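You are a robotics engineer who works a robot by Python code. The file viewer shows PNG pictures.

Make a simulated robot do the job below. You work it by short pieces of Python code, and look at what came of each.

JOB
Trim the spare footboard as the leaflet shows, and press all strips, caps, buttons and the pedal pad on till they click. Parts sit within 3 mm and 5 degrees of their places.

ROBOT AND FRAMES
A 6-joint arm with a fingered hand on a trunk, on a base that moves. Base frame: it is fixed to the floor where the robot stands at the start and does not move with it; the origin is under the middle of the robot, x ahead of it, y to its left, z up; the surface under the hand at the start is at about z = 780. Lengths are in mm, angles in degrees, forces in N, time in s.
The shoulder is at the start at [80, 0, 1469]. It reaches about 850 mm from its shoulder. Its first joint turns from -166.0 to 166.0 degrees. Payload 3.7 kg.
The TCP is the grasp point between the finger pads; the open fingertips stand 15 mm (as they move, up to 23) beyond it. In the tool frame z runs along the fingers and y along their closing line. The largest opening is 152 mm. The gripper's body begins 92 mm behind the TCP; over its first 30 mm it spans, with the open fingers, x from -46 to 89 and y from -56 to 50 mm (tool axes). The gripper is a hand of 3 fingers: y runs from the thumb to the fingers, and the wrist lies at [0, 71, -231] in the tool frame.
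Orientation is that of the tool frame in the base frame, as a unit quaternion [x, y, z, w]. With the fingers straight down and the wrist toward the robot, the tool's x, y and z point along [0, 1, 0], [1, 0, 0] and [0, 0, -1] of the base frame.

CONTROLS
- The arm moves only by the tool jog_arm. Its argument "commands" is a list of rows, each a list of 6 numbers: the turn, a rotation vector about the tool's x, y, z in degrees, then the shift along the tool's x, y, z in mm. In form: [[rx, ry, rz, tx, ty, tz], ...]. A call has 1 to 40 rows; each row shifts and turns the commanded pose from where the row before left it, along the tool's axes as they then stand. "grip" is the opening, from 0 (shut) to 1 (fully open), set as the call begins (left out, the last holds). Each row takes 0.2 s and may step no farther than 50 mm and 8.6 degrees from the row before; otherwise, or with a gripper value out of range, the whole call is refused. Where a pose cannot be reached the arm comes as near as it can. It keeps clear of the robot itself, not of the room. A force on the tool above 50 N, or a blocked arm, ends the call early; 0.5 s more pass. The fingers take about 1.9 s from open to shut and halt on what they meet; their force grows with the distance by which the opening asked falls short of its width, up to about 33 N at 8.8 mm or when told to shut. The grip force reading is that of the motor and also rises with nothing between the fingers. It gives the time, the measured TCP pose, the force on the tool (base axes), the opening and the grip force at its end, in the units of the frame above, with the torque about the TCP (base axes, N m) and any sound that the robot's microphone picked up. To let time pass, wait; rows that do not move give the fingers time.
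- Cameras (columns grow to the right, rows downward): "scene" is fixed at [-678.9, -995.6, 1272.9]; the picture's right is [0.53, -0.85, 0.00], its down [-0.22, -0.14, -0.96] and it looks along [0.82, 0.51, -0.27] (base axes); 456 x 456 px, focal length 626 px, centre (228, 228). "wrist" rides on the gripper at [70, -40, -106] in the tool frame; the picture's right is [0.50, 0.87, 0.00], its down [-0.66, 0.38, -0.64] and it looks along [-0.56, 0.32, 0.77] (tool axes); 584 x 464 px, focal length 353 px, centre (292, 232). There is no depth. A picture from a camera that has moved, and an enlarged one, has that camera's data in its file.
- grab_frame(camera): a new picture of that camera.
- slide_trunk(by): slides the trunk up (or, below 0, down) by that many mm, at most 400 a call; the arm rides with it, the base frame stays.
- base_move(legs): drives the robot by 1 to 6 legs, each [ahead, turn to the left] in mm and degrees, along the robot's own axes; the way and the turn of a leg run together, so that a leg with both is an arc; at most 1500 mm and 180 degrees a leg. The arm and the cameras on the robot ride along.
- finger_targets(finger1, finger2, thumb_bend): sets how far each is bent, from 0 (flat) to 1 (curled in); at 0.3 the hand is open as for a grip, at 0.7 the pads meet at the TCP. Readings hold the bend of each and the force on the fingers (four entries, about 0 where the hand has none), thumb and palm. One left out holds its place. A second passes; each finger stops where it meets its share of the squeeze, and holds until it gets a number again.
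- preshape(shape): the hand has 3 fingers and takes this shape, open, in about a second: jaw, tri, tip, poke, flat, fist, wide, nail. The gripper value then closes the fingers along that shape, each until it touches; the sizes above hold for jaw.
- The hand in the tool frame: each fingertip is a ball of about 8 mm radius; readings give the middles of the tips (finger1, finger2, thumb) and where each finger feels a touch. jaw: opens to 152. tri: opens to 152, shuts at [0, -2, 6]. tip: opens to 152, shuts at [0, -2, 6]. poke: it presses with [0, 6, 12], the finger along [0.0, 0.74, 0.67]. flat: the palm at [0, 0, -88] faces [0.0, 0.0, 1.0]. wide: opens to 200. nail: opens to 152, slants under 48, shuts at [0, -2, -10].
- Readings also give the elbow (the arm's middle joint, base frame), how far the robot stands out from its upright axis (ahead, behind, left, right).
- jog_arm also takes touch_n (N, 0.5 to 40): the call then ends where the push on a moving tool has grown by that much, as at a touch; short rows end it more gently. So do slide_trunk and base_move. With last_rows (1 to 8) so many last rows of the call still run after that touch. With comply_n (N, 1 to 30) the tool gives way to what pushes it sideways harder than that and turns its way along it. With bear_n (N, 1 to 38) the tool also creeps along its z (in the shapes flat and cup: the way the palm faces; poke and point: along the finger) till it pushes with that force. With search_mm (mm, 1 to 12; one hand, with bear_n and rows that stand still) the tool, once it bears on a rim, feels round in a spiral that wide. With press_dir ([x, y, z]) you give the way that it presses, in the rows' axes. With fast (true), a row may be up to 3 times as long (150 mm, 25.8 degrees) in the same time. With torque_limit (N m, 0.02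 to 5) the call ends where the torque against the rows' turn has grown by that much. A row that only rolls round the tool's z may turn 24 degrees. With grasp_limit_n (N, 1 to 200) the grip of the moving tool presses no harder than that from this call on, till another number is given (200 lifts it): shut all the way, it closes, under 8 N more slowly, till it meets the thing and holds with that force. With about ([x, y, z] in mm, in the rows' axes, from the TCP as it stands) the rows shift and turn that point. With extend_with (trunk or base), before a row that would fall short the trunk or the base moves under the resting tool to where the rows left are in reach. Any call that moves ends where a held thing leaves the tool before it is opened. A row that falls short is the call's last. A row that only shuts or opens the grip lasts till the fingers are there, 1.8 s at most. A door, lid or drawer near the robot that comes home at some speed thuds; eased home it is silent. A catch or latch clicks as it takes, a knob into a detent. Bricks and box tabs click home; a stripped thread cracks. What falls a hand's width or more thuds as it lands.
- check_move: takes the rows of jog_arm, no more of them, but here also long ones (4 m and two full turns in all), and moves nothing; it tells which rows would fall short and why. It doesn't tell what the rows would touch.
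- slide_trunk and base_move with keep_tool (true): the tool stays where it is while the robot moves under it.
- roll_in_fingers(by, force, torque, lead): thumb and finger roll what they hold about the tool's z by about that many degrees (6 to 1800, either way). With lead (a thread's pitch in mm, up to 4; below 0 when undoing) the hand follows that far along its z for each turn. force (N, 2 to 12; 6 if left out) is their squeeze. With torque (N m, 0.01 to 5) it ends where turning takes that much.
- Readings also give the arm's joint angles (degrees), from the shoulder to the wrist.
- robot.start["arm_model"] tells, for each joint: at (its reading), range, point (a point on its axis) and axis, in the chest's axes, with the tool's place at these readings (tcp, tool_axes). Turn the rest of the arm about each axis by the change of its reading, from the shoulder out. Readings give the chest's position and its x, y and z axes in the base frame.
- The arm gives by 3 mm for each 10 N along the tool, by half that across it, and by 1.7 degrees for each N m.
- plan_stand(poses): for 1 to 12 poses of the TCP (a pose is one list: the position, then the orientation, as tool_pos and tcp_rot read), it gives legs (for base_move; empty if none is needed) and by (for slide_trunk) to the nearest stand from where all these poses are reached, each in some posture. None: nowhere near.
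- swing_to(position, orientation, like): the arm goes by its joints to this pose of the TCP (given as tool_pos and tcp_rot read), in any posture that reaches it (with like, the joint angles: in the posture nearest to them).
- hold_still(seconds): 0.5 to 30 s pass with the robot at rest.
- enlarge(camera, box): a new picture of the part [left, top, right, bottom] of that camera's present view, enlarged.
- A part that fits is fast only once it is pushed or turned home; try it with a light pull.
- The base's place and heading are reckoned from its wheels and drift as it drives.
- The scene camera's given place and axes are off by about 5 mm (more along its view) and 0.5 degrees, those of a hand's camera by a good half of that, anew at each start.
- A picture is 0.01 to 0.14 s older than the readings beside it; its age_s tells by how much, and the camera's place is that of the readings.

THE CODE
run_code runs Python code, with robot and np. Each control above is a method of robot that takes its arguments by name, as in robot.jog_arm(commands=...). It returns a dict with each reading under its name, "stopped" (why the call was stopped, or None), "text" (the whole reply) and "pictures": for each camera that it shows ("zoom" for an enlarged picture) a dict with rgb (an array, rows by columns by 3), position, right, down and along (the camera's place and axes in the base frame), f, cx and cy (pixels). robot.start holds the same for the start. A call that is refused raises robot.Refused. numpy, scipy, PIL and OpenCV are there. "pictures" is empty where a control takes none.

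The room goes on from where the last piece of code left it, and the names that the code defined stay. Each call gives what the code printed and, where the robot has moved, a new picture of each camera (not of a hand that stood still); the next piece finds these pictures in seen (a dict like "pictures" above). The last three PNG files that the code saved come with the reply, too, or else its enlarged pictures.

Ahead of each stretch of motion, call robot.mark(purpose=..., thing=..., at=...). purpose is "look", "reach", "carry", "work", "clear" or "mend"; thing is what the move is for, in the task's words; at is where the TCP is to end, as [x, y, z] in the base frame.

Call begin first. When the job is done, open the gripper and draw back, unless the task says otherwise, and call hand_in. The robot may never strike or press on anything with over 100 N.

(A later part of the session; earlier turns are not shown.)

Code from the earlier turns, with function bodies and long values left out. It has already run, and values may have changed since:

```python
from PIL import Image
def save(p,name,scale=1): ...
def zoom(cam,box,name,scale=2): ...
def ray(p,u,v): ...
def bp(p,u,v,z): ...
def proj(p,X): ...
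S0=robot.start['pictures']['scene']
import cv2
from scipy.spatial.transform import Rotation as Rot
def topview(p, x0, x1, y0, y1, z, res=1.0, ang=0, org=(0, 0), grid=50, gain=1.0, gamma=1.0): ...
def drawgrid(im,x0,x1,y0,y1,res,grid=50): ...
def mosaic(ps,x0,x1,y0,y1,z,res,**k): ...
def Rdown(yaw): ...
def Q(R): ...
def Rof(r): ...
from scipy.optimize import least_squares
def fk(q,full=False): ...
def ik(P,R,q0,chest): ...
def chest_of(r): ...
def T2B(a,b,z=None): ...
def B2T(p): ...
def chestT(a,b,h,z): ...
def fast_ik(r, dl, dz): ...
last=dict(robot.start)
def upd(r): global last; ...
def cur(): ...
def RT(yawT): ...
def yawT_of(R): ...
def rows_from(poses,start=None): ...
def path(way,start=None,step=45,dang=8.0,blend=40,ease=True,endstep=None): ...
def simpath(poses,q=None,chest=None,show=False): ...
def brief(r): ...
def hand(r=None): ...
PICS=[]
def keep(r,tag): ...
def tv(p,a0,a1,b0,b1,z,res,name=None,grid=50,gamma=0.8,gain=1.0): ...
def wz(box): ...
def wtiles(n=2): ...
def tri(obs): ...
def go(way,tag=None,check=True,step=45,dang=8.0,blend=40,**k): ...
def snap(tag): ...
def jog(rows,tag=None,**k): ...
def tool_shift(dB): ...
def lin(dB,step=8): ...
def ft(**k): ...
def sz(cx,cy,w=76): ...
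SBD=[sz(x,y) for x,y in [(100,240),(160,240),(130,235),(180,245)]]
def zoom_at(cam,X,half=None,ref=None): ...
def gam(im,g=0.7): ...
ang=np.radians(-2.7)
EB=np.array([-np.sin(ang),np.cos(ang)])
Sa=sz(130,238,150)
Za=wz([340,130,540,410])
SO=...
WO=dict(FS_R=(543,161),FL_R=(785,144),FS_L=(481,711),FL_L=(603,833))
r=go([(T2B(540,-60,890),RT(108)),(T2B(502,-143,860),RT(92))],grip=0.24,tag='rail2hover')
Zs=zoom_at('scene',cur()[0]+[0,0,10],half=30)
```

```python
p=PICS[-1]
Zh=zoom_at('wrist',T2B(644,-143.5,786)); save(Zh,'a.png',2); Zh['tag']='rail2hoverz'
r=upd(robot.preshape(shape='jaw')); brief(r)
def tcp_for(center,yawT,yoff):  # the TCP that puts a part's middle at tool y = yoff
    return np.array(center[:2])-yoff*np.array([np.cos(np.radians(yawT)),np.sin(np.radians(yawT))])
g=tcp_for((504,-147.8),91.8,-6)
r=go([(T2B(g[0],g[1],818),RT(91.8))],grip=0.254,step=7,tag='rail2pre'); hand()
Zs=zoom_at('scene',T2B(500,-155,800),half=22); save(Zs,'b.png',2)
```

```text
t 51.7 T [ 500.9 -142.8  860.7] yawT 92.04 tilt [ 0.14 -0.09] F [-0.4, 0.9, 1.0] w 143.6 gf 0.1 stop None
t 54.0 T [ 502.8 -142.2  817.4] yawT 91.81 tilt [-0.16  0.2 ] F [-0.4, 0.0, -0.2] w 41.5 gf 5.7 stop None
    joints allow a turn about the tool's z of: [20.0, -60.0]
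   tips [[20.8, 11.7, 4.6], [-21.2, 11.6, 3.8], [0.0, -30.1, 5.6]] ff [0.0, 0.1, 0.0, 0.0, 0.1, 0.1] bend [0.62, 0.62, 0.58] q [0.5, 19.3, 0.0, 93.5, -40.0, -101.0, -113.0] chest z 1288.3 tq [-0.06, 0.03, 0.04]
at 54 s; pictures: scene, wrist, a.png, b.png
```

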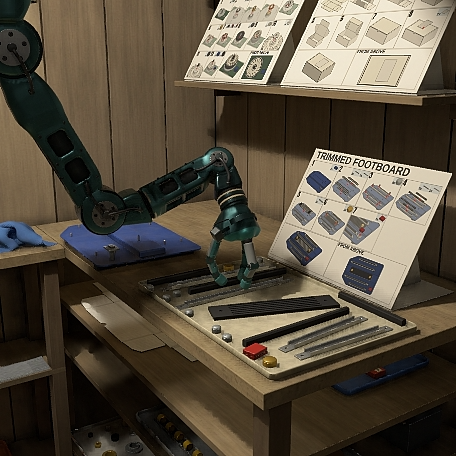

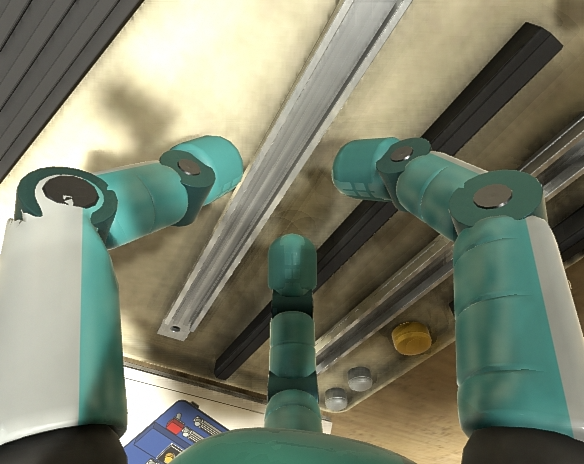

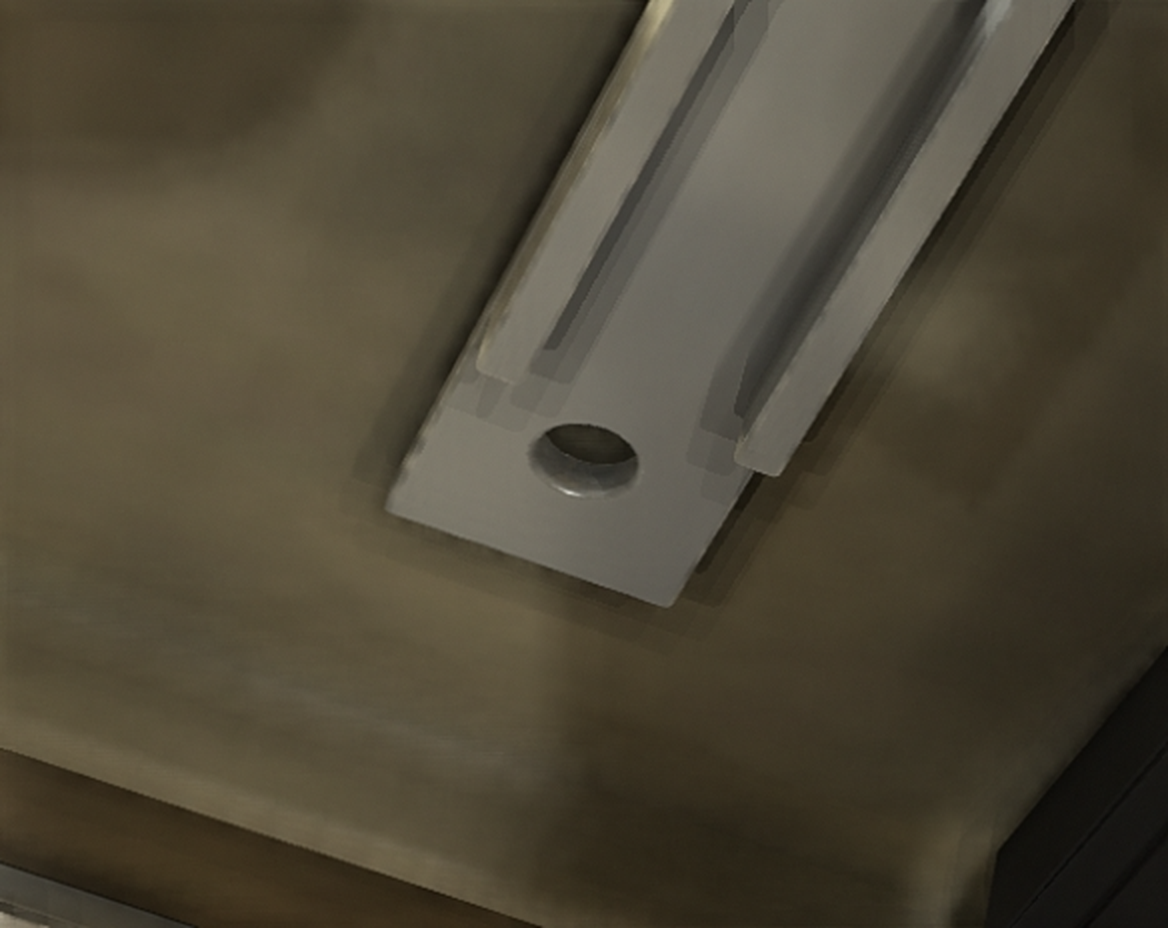

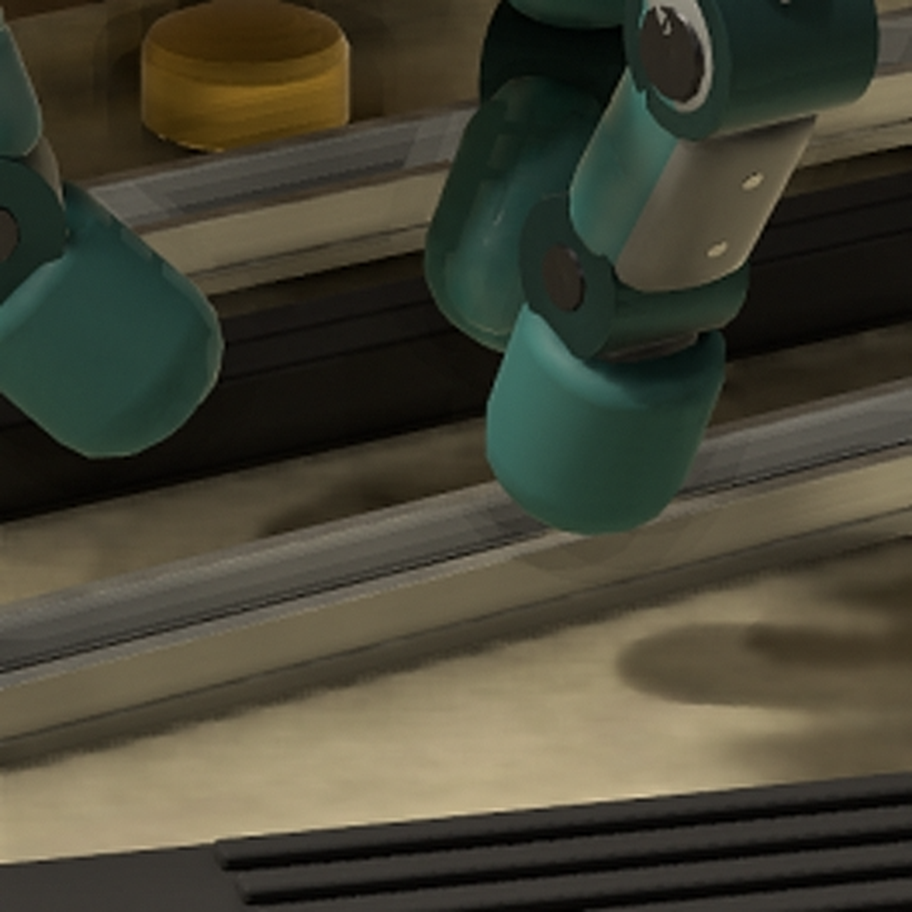

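```python
def toolview(p,x0,x1,y0,y1,zt,res,name=None,grid=10,gamma=0.8):
    # view in the tool frame (nominal camera mount), x to the right, y up, at the plane tool z = zt
    q=toolcam(p); xs=np.arange(x0,x1,res)+res/2; ys=np.arange(y1,y0,-res)-res/2
    X,Y=np.meshgrid(xs,ys); uv=proj(q,np.stack([X,Y,np.full_like(X,zt)],-1))-0.5
    im=gam(cv2.remap(p['rgb'].astype(np.uint8),uv[...,0].astype(np.float32),uv[...,1].astype(np.float32),cv2.INTER_CUBIC),gamma)
    for x in np.arange(np.ceil(x0/grid)*grid,x1,grid):
        for y in np.arange(np.ceil(y0/grid)*grid,y1,grid):
            cv2.drawMarker(im,(int((x-x0)/res),int((y1-y)/res)),(255,255,0) if (x==0 or y==0) else (0,255,255),cv2.MARKER_CROSS,5,1)
        cv2.putText(im,str(int(x)),(int((x-x0)/res)-10,12),0,0.35,(0,255,255),1)
    for y in np.arange(np.ceil(y0/grid)*grid,y1,grid): cv2.putText(im,str(int(y)),(2,int((y1-y)/res)+4),0,0.35,(0,255,255),1)
    if name: Image.fromarray(im).save(name)
    return im
offs=np.array([p['R'].T@(p['position']-p['tcp']) for p in PICS]); al=np.array([p['R'].T@p['along'] for p in PICS]); ri=np.array([p['R'].T@p['right'] for p in PICS])
print(offs.round(1)); print(offs.mean(0),offs.std(0),al.mean(0).tolist(),al.std(0).tolist(),ri.mean(0).tolist())
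CAM=dict(position=offs.mean(0),along=al.mean(0)/np.linalg.norm(al.mean(0)))
CAM['right']=ri.mean(0)-CAM['along']*(ri.mean(0)@CAM['along']); CAM['right']/=np.linalg.norm(CAM['right']); CAM['down']=np.cross(CAM['along'],CAM['right'])
def toolcam(p): return dict(CAM,f=p['f'],cx=p['cx'],cy=p['cy'])
r=upd(robot.hold_still(seconds=0.5)); brief(r); hand()
p=snap('rail2pre'); 
toolview(p,-160,80,-50,60,817.4-792,0.25,'a.png')
print(B2T(bp(p,175.5,328.5,786)))
X,e=tri([(p,175.5,328.5),(Zh,583/2,460/2)]); print(B2T(X),e)
```

```text
[[  70.8  -40.  -107.2]
 [  69.2  -39.7 -107.1]
 [  68.   -40.5 -104.9]
 [  68.4  -40.7 -106.5]
 [  68.4  -40.7 -106.5]
 [  70.   -39.4 -105.3]
 [  68.8  -40.6 -106.7]
 [  67.5  -41.3 -107.8]
 [  68.7  -39.4 -107.2]
 [  69.4  -40.1 -106.5]
 [  68.   -40.4 -106.9]
 [  67.3  -39.  -107.1]
 [  69.4  -39.2 -106.6]
 [  69.7  -39.8 -106.7]
 [  69.7  -39.8 -106.7]
 [  70.2  -38.7 -107.2]
 [  69.   -38.3 -106.9]]
[  68.98  -39.86 -106.7 ] [0.93 0.76 0.66] [-0.5575084866788718, 0.3218849731879965, 0.7652351858144424] [0.0009684837909747366, 0.0012641659971752803, 0.0010918344195430018] [0.49944912548343273, 0.866341262687228, -0.0005188528934259119]
t 54.5 T [ 502.8 -142.1  817.5] yawT 91.81 tilt [-0.16  0.2 ] F [0.2, -0.2, -0.6] w 35.1 gf 0.1 stop None
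    mean force: [0.17, -0.09, 0.13]
   tips [[21.7, 13.4, 5.9], [-21.8, 12.1, 5.5], [0.1, -27.1, 6.4]] ff [0.0, 0.1, 0.0, 0.0, 0.1, 0.1] bend [0.61, 0.61, 0.61] q [0.5, 19.3, 0.0, 93.6, -40.0, -101.0, -113.0] chest z 1288.3 tq [-0.03, -0.01, -0.01]
[ 644.62 -143.87  786.  ]
[ 640.7  -144.42  788.57] [0.19, 0.19]
at 54 s; pictures: scene, wrist, a.png
```

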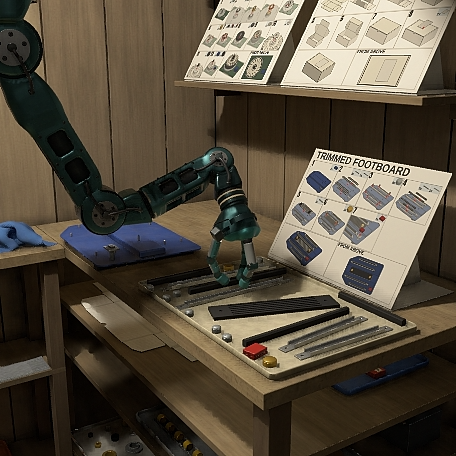

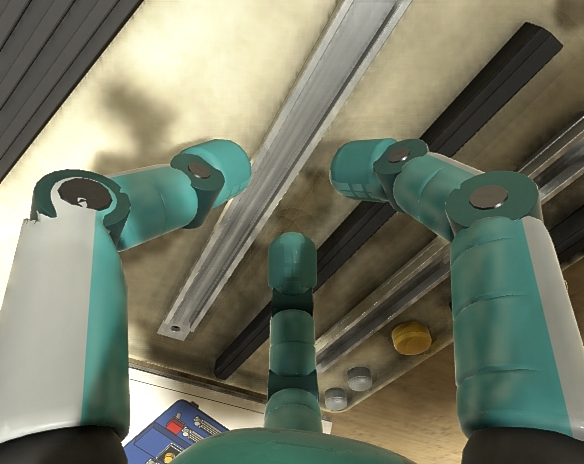

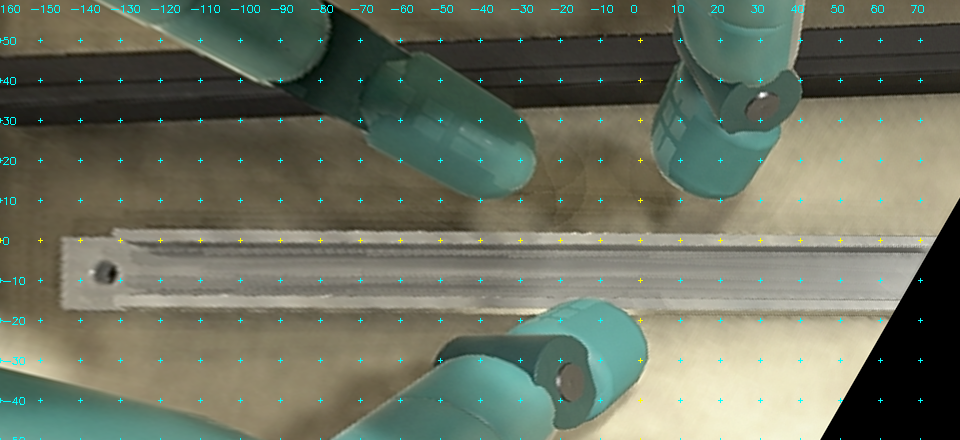

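```python
r=jog([[0,0,0,0,-1,5],[0,0,0,0,0,5]]+[[0,0,0,0,0,2]]*7,grip=0.29,touch_n=3,tag='rail2touch'); hand()
Zs=zoom_at('scene',T2B(500,-155,795),half=22); save(Zs,'b.png',2)
toolview(PICS[-1],-160,80,-50,60,6,0.25,'a.png')
```

```text
t 56.6 T [ 504.  -142.8  800.6] yawT 91.81 tilt [-0.16  0.2 ] F [0.2, 0.3, 0.9] w 42.5 gf 0.0 stop stopped in row 8: the force on the tool changed by as much as was asked; the commanded pose now lies on the row's line, as far along as the tool got
    touch: [-, [-27.2, 12.0, 16.2], -] | joints allow a turn about the tool's z of: [30.0, -60.0] | stopped in row 8: the force on the tool changed by as much as was asked; the commanded pose now lies on the row's line, as far along as the tool got
   tips [[25.6, 15.0, 6.1], [-25.8, 15.0, 6.0], [0.3, -30.6, 7.7]] ff [0.0, 0.3, 0.0, 0.0, 0.0, 0.0] bend [0.58, 0.59, 0.59] q [0.7, 18.7, 0.0, 90.5, -39.5, -98.1, -110.8] chest z 1288.3 tq [0.04, -0.02, 0.0]
at 57 s; pictures: scene, wrist, b.png, a.png
```

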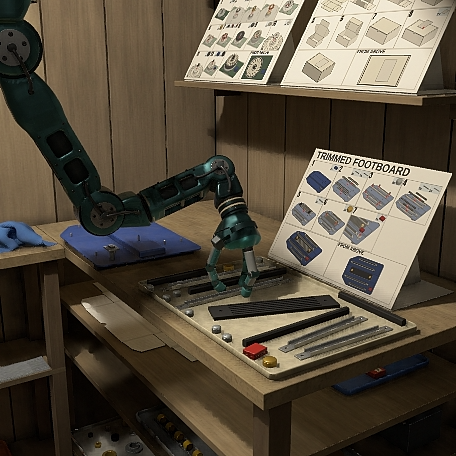

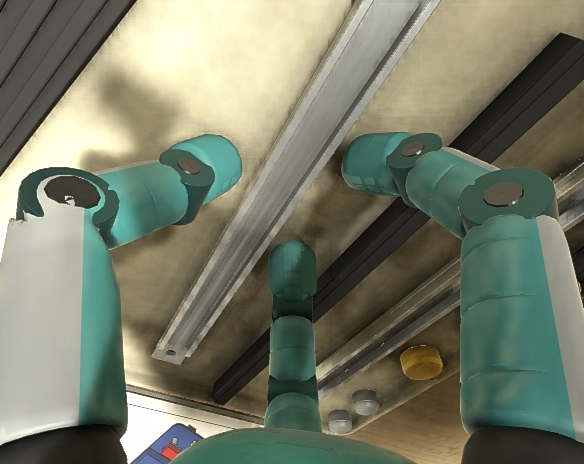

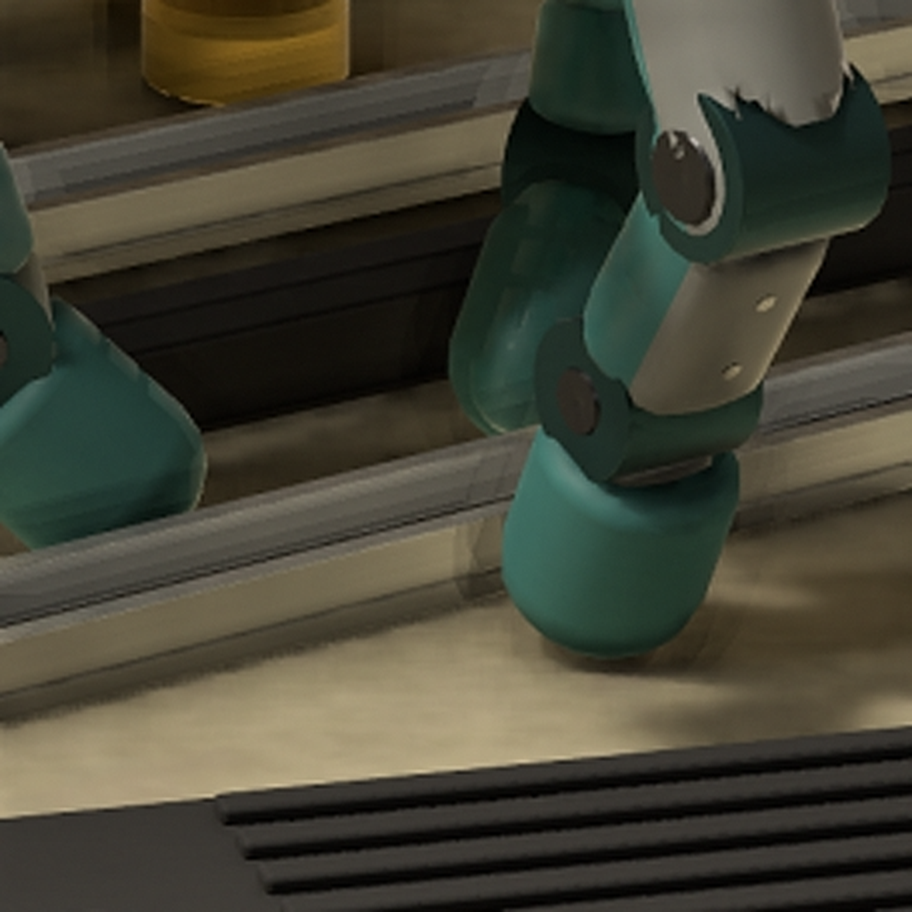

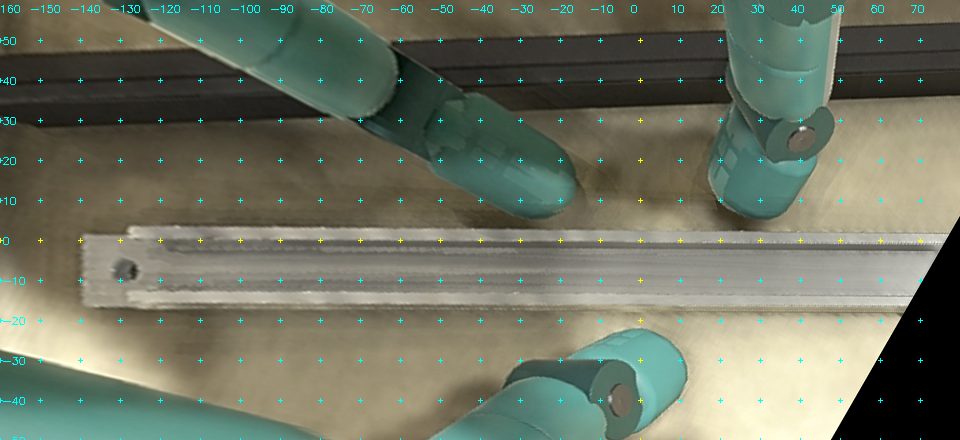

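```python
r=jog([[0]*6]*3,grip=0.1,grasp_limit_n=8); hand()
robot.mark(purpose='carry',thing='long channel',at=T2B(505,330,830).tolist())
r=jog([[0,0,0,0,0,-6],[0,0,0,0,0,-10],[0,0,0,0,0,-14]],tag='rail2lift'); hand()
Zs=zoom_at('scene',T2B(500,-155,820),half=75); save(Zs,'b.png',2)
toolview(PICS[-1],-160,80,-50,60,7,0.25,'a.png')
```

```text
t 57.4 T [ 504.1 -142.7  800.5] yawT 91.81 tilt [-0.16  0.2 ] F [0.1, 0.4, 0.8] w 26.7 gf 7.6 stop None
    mean force: [0.05, -0.16, 1.0] | touch: [[15.8, 2.7, 7.5], [-15.7, 2.7, 6.7], [-0.4, -16.2, 7.1]] | joints allow a turn about the tool's z of: [30.0, -60.0]
   tips [[15.7, 9.4, 4.1], [-16.7, 9.3, 4.1], [0.0, -21.9, 6.5]] ff [3.9, 4.2, 0.0, 0.0, 7.6, 0.0] bend [0.66, 0.66, 0.63] q [0.7, 18.7, 0.0, 90.5, -39.6, -98.1, -110.8] chest z 1288.3 tq [-0.03, 0.0, 0.02]
t 58.4 T [ 503.4 -140.8  830.8] yawT 91.81 tilt [-0.16  0.2 ] F [-1.4, 0.6, -0.2] w 25.8 gf 8.4 stop None
    touch: [[13.1, 2.8, 12.5], [-13.2, 1.8, 13.6], [0.1, -16.3, 6.9]] | joints allow a turn about the tool's z of: [20.0, -60.0]
   tips [[13.3, 8.2, 4.5], [-13.2, 7.9, 3.5], [0.0, -21.9, 6.5]] ff [4.7, 4.5, 0.1, 0.0, 8.8, 0.0] bend [0.67, 0.67, 0.63] q [0.6, 20.0, 0.0, 95.5, -40.3, -102.9, -114.7] chest z 1288.3 tq [0.08, 0.0, -0.01]
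at 58 s; pictures: scene, wrist, b.png, a.png
```

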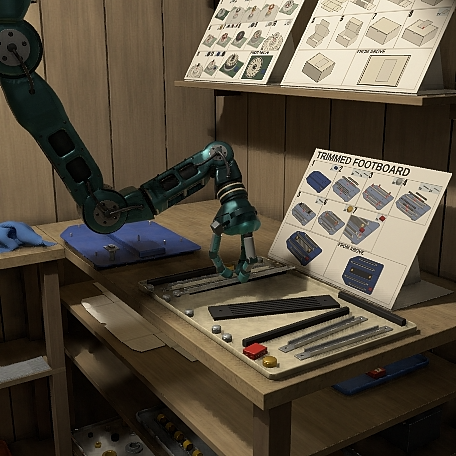

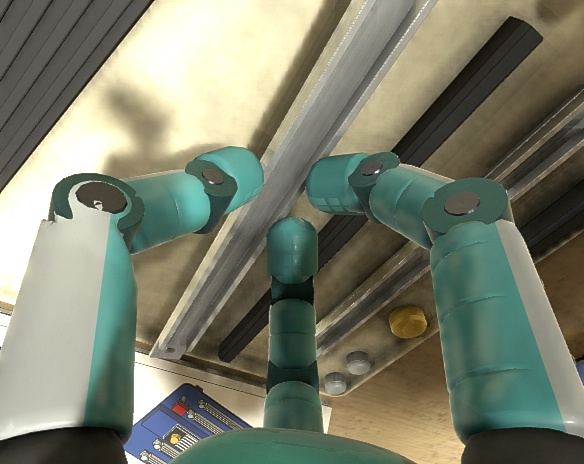

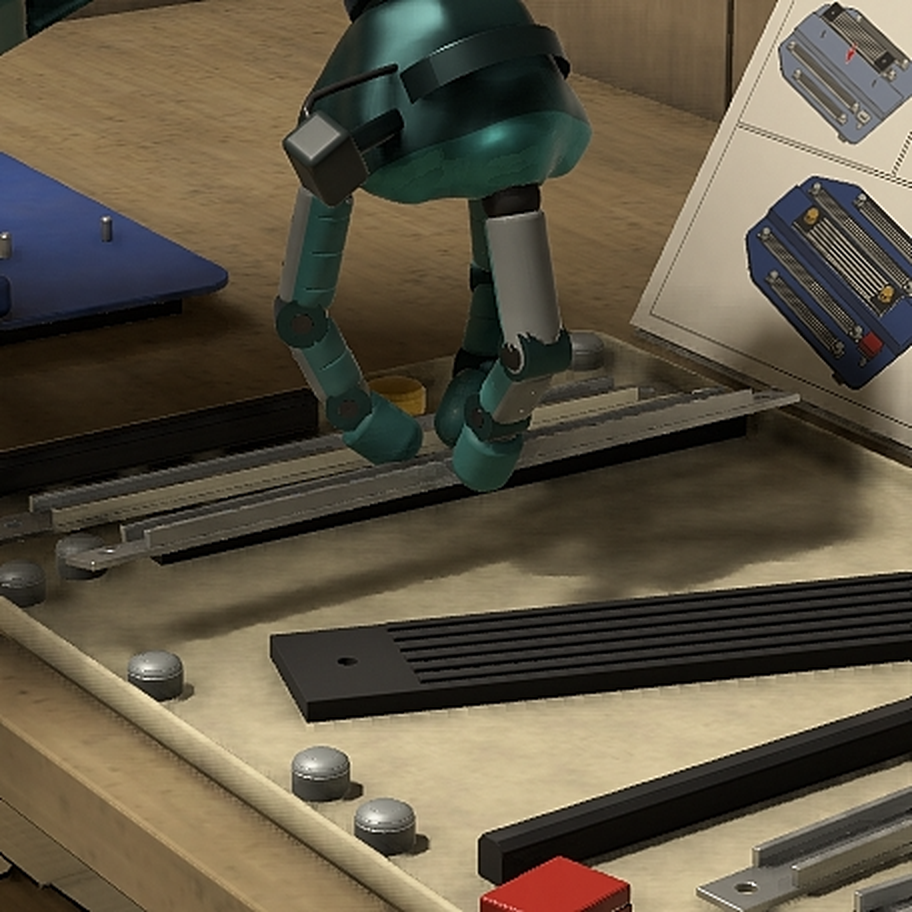

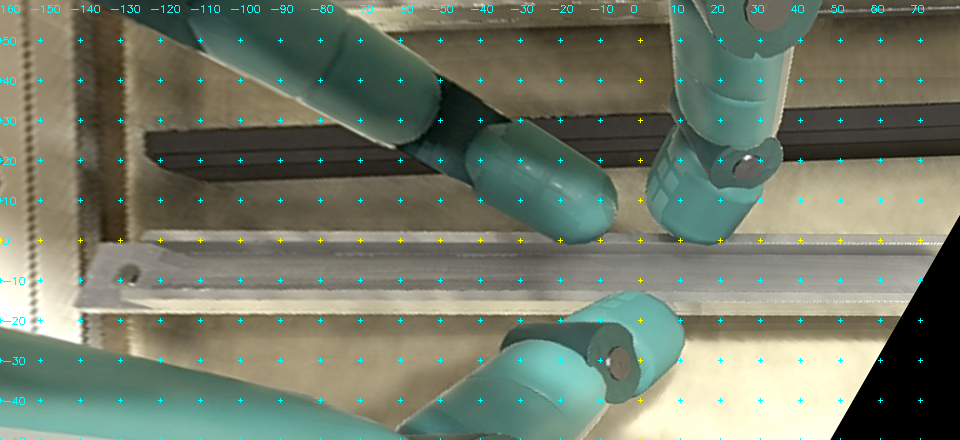

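```python
def touchof(r=None):
    r=r or last
    return [l for l in r['text'].split('\n') if l.startswith('touch')]
Z0=zoom_at('wrist',cur()[0]+cur()[1]@np.array([-135,-8,12]))
r=upd(robot.hold_still(seconds=2)); brief(r); hand()
p=snap('rail2hold')
Z1_=zoom_at('wrist',cur()[0]+cur()[1]@np.array([-135,-8,12]))
Image.fromarray(np.hstack([gam(Z0['rgb']),gam(Z1_['rgb'])])).save('a.png')
Zs=zoom_at('scene',T2B(500,-155,820),half=22); save(Zs,'b.png',2)
```

```text
t 60.4 T [ 503.7 -141.   830.3] yawT 91.81 tilt [-0.16  0.2 ] F [-0.1, 0.0, -1.0] w 25.8 gf 8.2 stop None
    mean force: [0.18, 0.12, -0.65] | touch: [[13.2, 1.3, 13.1], [-13.2, 2.5, 11.4], [0.0, -15.4, 7.1]]
   tips [[13.3, 8.2, 4.5], [-13.2, 7.9, 3.5], [0.0, -21.9, 6.5]] ff [4.7, 4.4, 0.0, 0.0, 8.7, 0.0] bend [0.67, 0.67, 0.63] q [0.6, 20.0, 0.0, 95.3, -40.3, -102.8, -114.7] chest z 1288.3 tq [0.0, -0.03, -0.03]
at 60 s; pictures: scene, wrist, a.png, b.png
```

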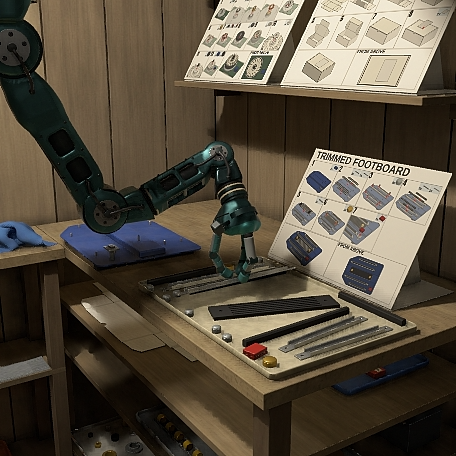

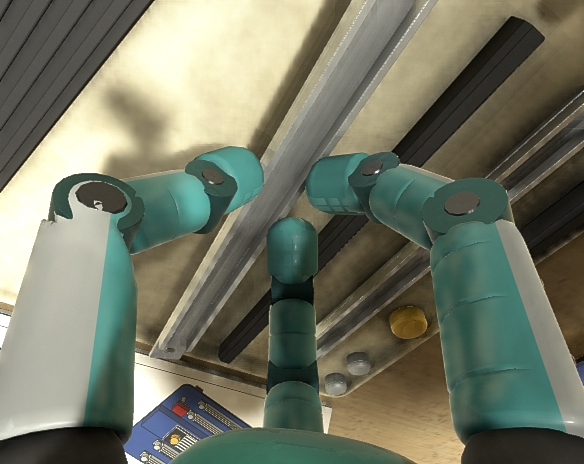

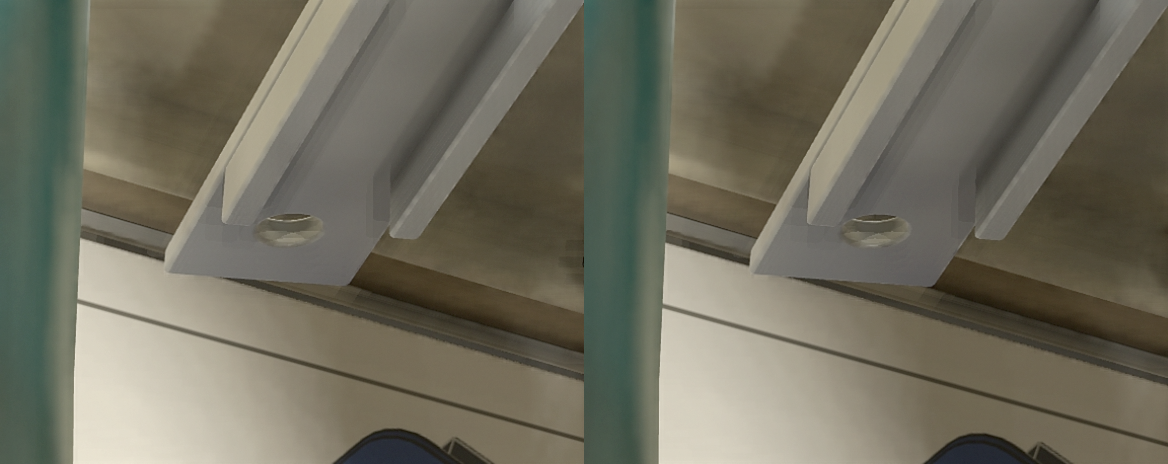

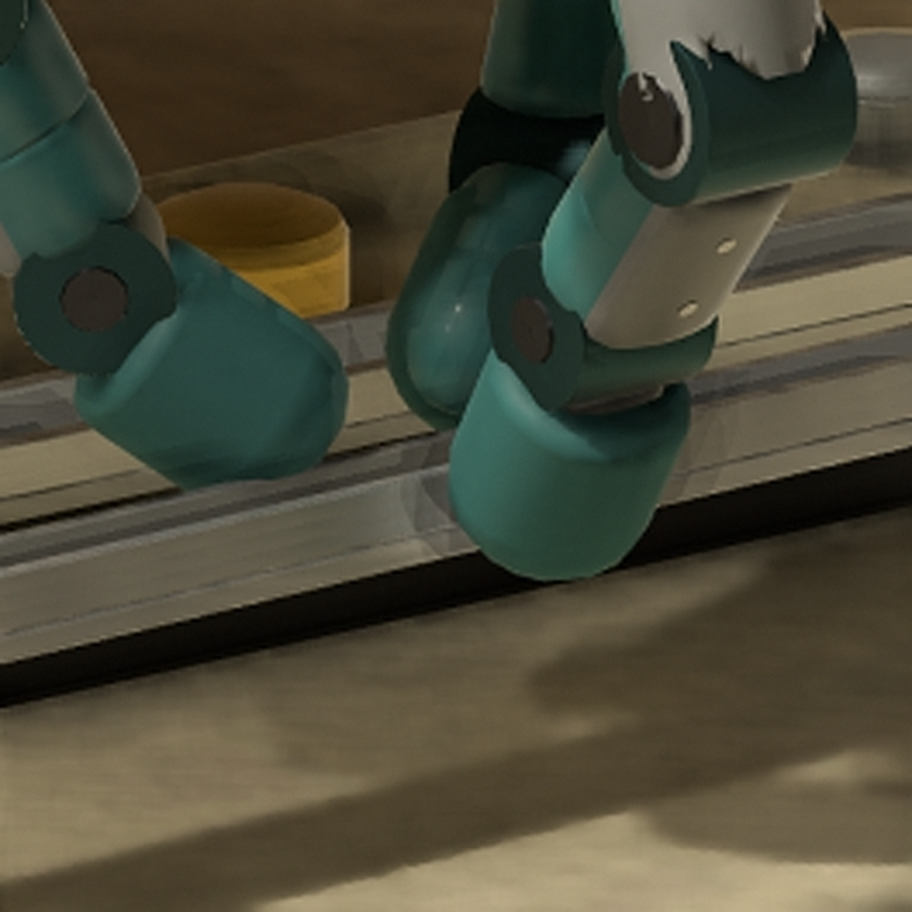

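```python
for n,(u,v,z) in dict(cR=(387,512,787),cL=(672,607,787),hole=(583,460,787),holeA=(528,453,787),holeB=(638,466,787),wR=(478,372,793.6),wL=(780,476,793.6),wLi=(735,462,793.6)).items():
    print(n,B2T(bp(Zh,u/2,v/2,z)).round(2))
p=PICS[-1]
Zm=wz([270,0,470,159]); save(Zm,'a.png',2); save(Z1_,'b.png',2)
```

```text
cR [ 653.66 -152.55  787.  ]
cL [ 652.75 -133.82  787.  ]
hole [ 642.52 -143.88  787.  ]
holeA [ 643.72 -147.02  787.  ]
holeB [ 641.22 -140.77  787.  ]
wR [ 630.81 -153.45  793.6 ]
wL [ 629.85 -134.78  793.6 ]
wLi [ 630.12 -137.56  793.6 ]
at 60 s; pictures: a.png, b.png
```

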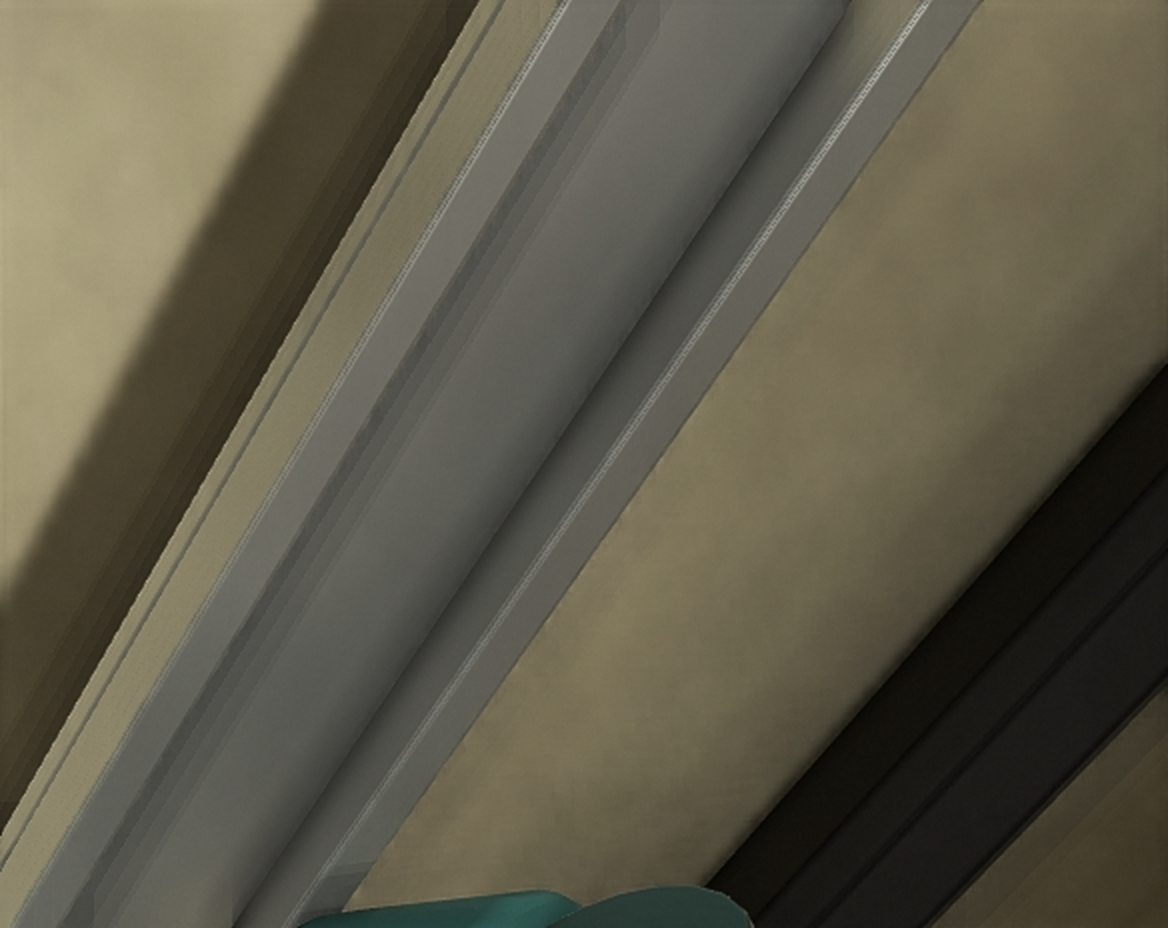

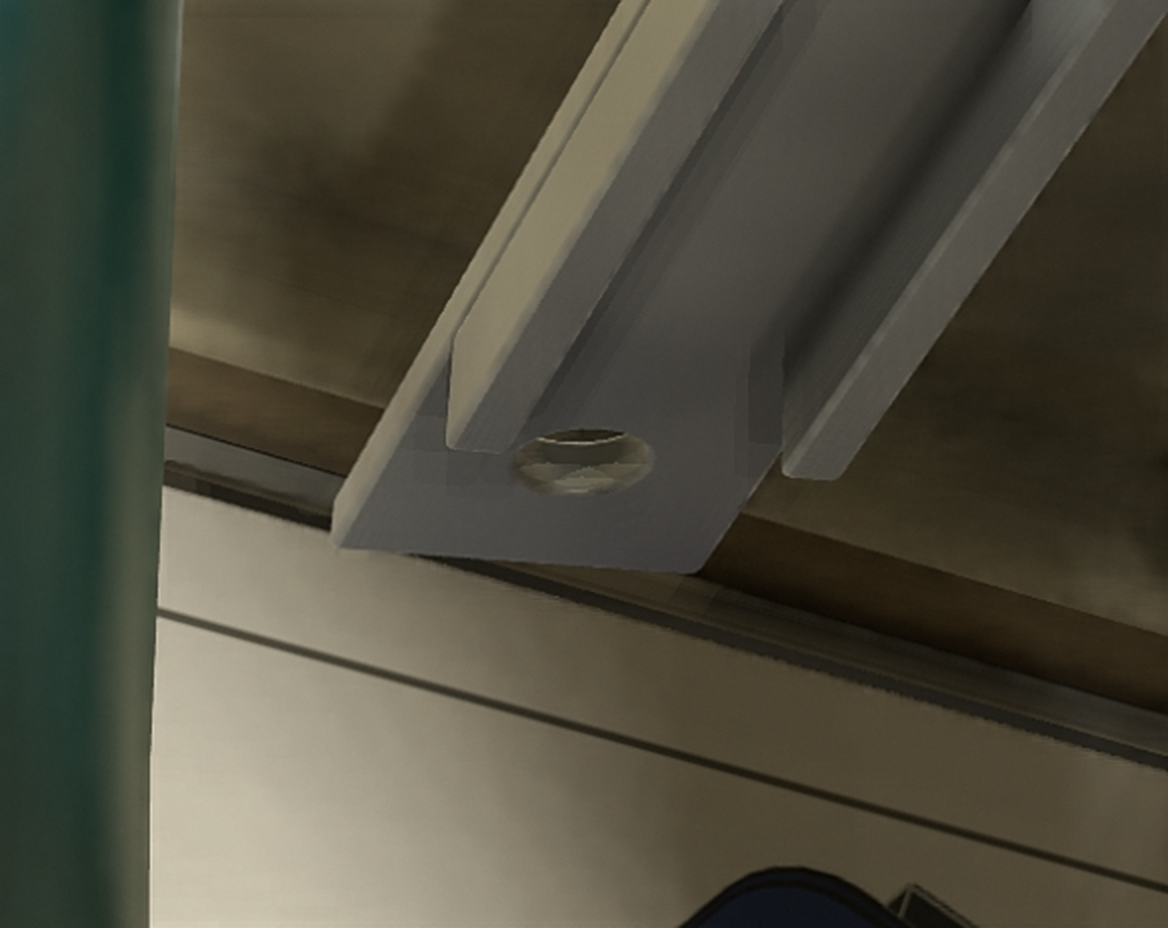

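```python
def fit_pose(pts,lines,x0,camf=toolcam,prior=None,show=True):
    """pts: (pic,(u,v),modelpoint); lines: (pic,(u,v),modelpoint,direction). pose x=[t(3),rotvec deg(3)]"""
    def f(x):
        R=Rot.from_rotvec(np.radians(x[3:6])).as_matrix(); res=[]
        for p,uv,M in pts:
            c=camf(p); X=x[:3]+R@np.array(M,float); d=(X-c['position'])@c['along']
            res+=list((proj(c,X)-np.array(uv))*d/c['f'])
        for p,uv,M,D in lines:
            c=camf(p); o,d=ray(c,*uv); A=x[:3]+R@np.array(M,float); n=np.cross(d,R@np.array(D,float)); res.append((A-o)@n/np.linalg.norm(n))
        if prior is not None: res+=list(prior(x))
        return np.array(res)
    s=least_squares(f,x0)
    if show: print('pose',s.x.round(2),'res',s.fun.round(2))
    return s.x[:3],Rot.from_rotvec(np.radians(s.x[3:6])).as_matrix()
h=lambda u,v:(u/2,v/2)
X1=(1,0,0)
pts=[(Z1_,h(340,548),(-11,-9.5,0)),(Z1_,h(697,573),(-11,9.5,0)),(Z1_,h(583,461),(0,0,0)),(Z1_,h(450,450),(12,-9.5,-6.6)),(Z1_,h(838,480),(12,9.5,-6.6))]
lines=[(Z1_,h(1168,15),(0,9.5,-6.6),X1),(Z1_,h(718,0),(0,-9.5,-6.6),X1),(Z1_,h(620,0),(0,-9.5,2.6),X1),
 (Zm,h(982,0),(0,9.5,-6.6),X1),(Zm,h(345,905),(0,9.5,-6.6),X1),(Zm,h(568,0),(0,-9.5,-6.6),X1),(Zm,h(15,925),(0,-9.5,-6.6),X1),(Zm,h(478,0),(0,-9.5,2.6),X1),(Zm,h(0,833),(0,-9.5,2.6),X1)]
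tH,RH=fit_pose(pts,lines,[-138,-8,14,15,0,0])
print('other hole',tH+RH@[280,0,0],'mid',tH+RH@[140,0,0])
# scene view of both holes
SA=zoom_at('scene',T2B(362,-158,815),half=14); SB=zoom_at('scene',T2B(640,-153,815),half=14)
Image.fromarray(np.hstack([gam(SA['rgb']),gam(SB['rgb'])])).save('a.png')
```

```text
pose [-143.57   -6.4    16.08   11.92   -0.44   -0.15] res [-0.28 -0.07  0.02 -0.07 -0.03 -0.07  0.09  0.04  0.04  0.09 -0.05  0.06  0.2  -0.02  0.04 -0.15 -0.01  0.    0.1 ]
other hole [136.42  -7.38  18.15] mid [-3.58 -6.89 17.12]
at 60 s; pictures: a.png
```

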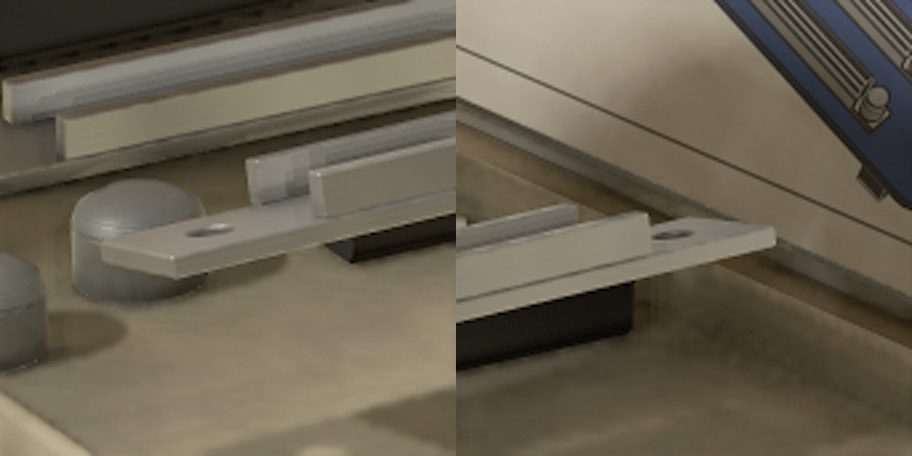

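```python
tH=np.array([-141.9,-6.7,15.1]); RH=Rot.from_rotvec(np.radians([11.9,-0.44,-0.15])).as_matrix()
def tool_for(origin,dirT,tH,RH):
    """tool pose that lays the part's frame level (Z down) at origin with its X along dirT (deg, table frame)"""
    Rp=RT(dirT-90); R=Rp@RH.T; return np.array(origin)-R@tH,R
FL_L=T2B(512,478,815.5); FL_R=T2B(506,199,815.5)
d=B2T(FL_R)-B2T(FL_L); dirT=np.degrees(np.arctan2(d[1],d[0]))%360; print(dirT)
Pg,Rg=tool_for(FL_L+[0,0,2.6+12],dirT,tH,RH); print(B2T(Pg))
P,R=cur()
way=[(T2B(520,-120,868),RT(98)),(T2B(535,110,882),RT(140)),(Pg+[0,0,30],Rg),(Pg,Rg)]
poses=path(way,step=35,dang=6); print(len(poses),simpath(poses,show=True))
```

```text
268.76802259736024
[505.25 336.35 847.38]
[ 510. -133.  844.] 94 [  -1.   21.    0.   98.  -40. -104. -117.] 0.0 [ 225. -134.  981.]
[ 520. -113.  866.] 99 [  -4.   22.    0.  100.  -41. -106. -122.] 0.0 [ 236. -132.  986.]
[522. -83. 870.] 105 [  -8.   22.    0.  102.  -40. -106. -123.] 0.0 [ 239. -120.  984.]
[524. -52. 872.] 110 [ -12.   21.    0.  103.  -40. -106. -125.] 0.0 [ 241. -109.  983.]
[526. -20. 874.] 116 [ -16.   21.    0.  104.  -39. -106. -126.] 0.0 [245. -98. 983.]
[529.  11. 876.] 122 [ -20.   22.    0.  104.  -39. -105. -127.] 0.0 [249. -87. 983.]
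[531.  42. 878.] 128 [ -24.   22.    0.  103.  -38. -105. -129.] 0.0 [254. -77. 985.]
[533.  73. 880.] 133 [ -28.   23.    0.  102.  -37. -103. -130.] 0.0 [260. -66. 988.]
[534. 104. 881.] 139 [ -32.   24.    0.  101.  -36. -102. -131.] 0.0 [266. -56. 991.]
[532. 136. 881.] 144 [ -35.   26.    0.   99.  -35. -102. -132.] 0.0 [273. -46. 995.]
[527. 168. 881.] 150 [ -38.   27.    0.   96.  -32. -101. -133.] 0.0 [ 281.  -36. 1001.]
[523. 200. 880.] 155 [ -41.   29.    0.   93.  -30. -100. -135.] 0.0 [ 290.  -25. 1008.]
[519. 232. 880.] 161 [ -44.   32.    0.   88.  -28.  -99. -136.] 0.0 [ 300.  -14. 1016.]
[515. 264. 879.] 166 [ -46.   34.    0.   84.  -25.  -97. -137.] 0.0 [ 310.   -2. 1026.]
[511. 296. 878.] 172 [ -49.   37.    0.   78.  -23.  -94. -138.] 0.0 [ 321.   11. 1038.]
[506. 327. 875.] 177 [ -51.   41.    0.   71.  -20.  -91. -139.] 0.0 [ 332.   24. 1053.]
[505. 336. 857.] 179 [ -51.   41.    0.   66.  -20.  -86. -138.] 0.0 [ 333.   27. 1055.]
[505. 336. 847.] 179 [ -51.   41.    0.   64.  -20.  -85. -138.] 0.0 [ 332.   27. 1053.]
18 {'err': np.float64(0.0), 'elbow_z': 981, 'j6': -106, 'j7': 139, 'q': array([ -51.31,   40.96,    0.  ,   64.16,  -19.59,  -84.71, -137.7 ])}
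at 60 s; pictures: none, as the robot has not moved
```

```python
r=jog(rows_from(poses)+[[0]*6],tag='FLhover'); hand()
def ends_view(XL,XR,name='a.png',half=14):
    SL=zoom_at('scene',XL,half=half); SR=zoom_at('scene',XR,half=half)
    Image.fromarray(np.hstack([gam(SL['rgb']),gam(SR['rgb'])])).resize((1368,684),Image.LANCZOS).save(name); return SL,SR
SL,SR=ends_view(T2B(514,458,822),T2B(504,186,822))
ZL=zoom_at('wrist',FL_L+[0,0,5]); save(ZL,'b.png',2)
```

```text
t 64.5 T [508.4 335.2 846.5] yawT 178.21 tilt [-11.88  -0.15] F [-0.2, -0.5, 0.4] w 25.8 gf 7.3 stop None
    touch: [[13.2, 2.5, 12.6], [-13.3, 1.8, 13.4], [1.1, -15.9, 7.0]] | joints allow a turn about the tool's z of: [50.0, -30.0]
   tips [[13.3, 8.2, 4.5], [-13.2, 7.9, 3.5], [-0.1, -20.4, 6.0]] ff [4.4, 4.3, 0.0, 0.0, 8.4, 0.0] bend [0.67, 0.67, 0.63] q [-50.8, 41.2, 0.0, 63.0, -19.5, -84.0, -137.6] chest z 1288.3 tq [-0.01, 0.03, 0.0]
at 64 s; pictures: scene, wrist, a.png, b.png
```

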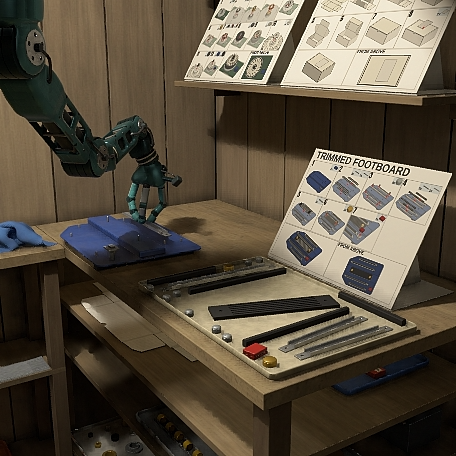

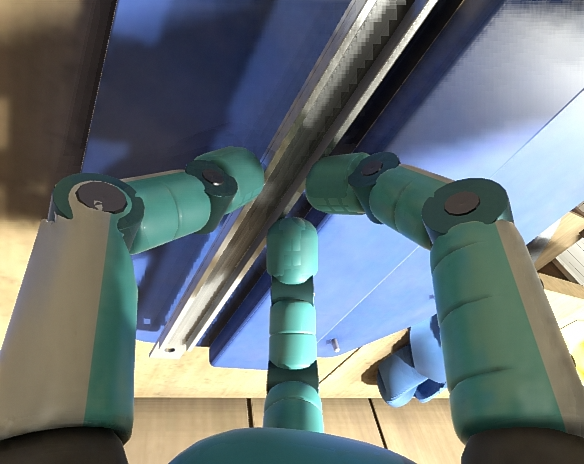

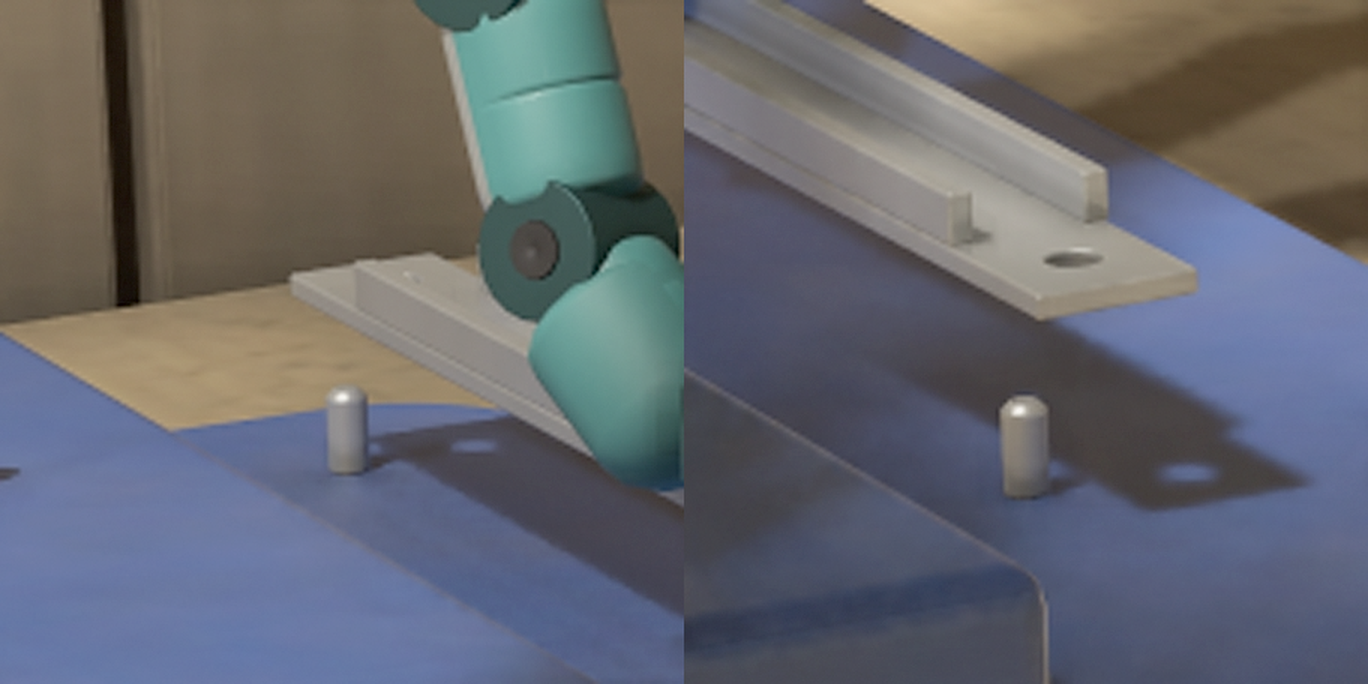

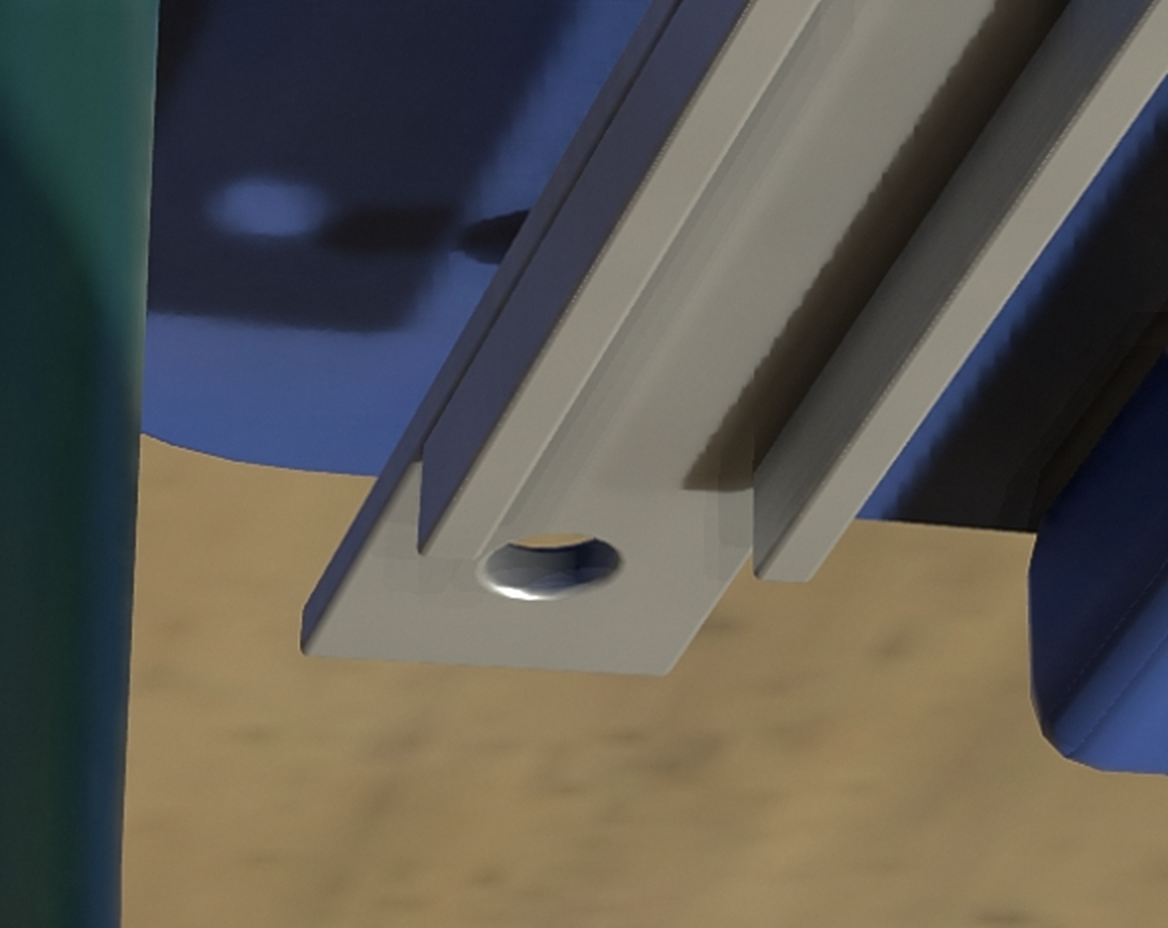

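```python
SBa=sz(100,240); SBb=sz(150,235)
save(SBa,'a.png',2); save(SBD[1],'b.png',2)
ZN=wz([290,250,470,393]); save(ZN,'c.png',2); ZN['tag']='FLhover'; ZL['tag']='FLhover'
```

```text
at 64 s; pictures: a.png, b.png, c.png
```

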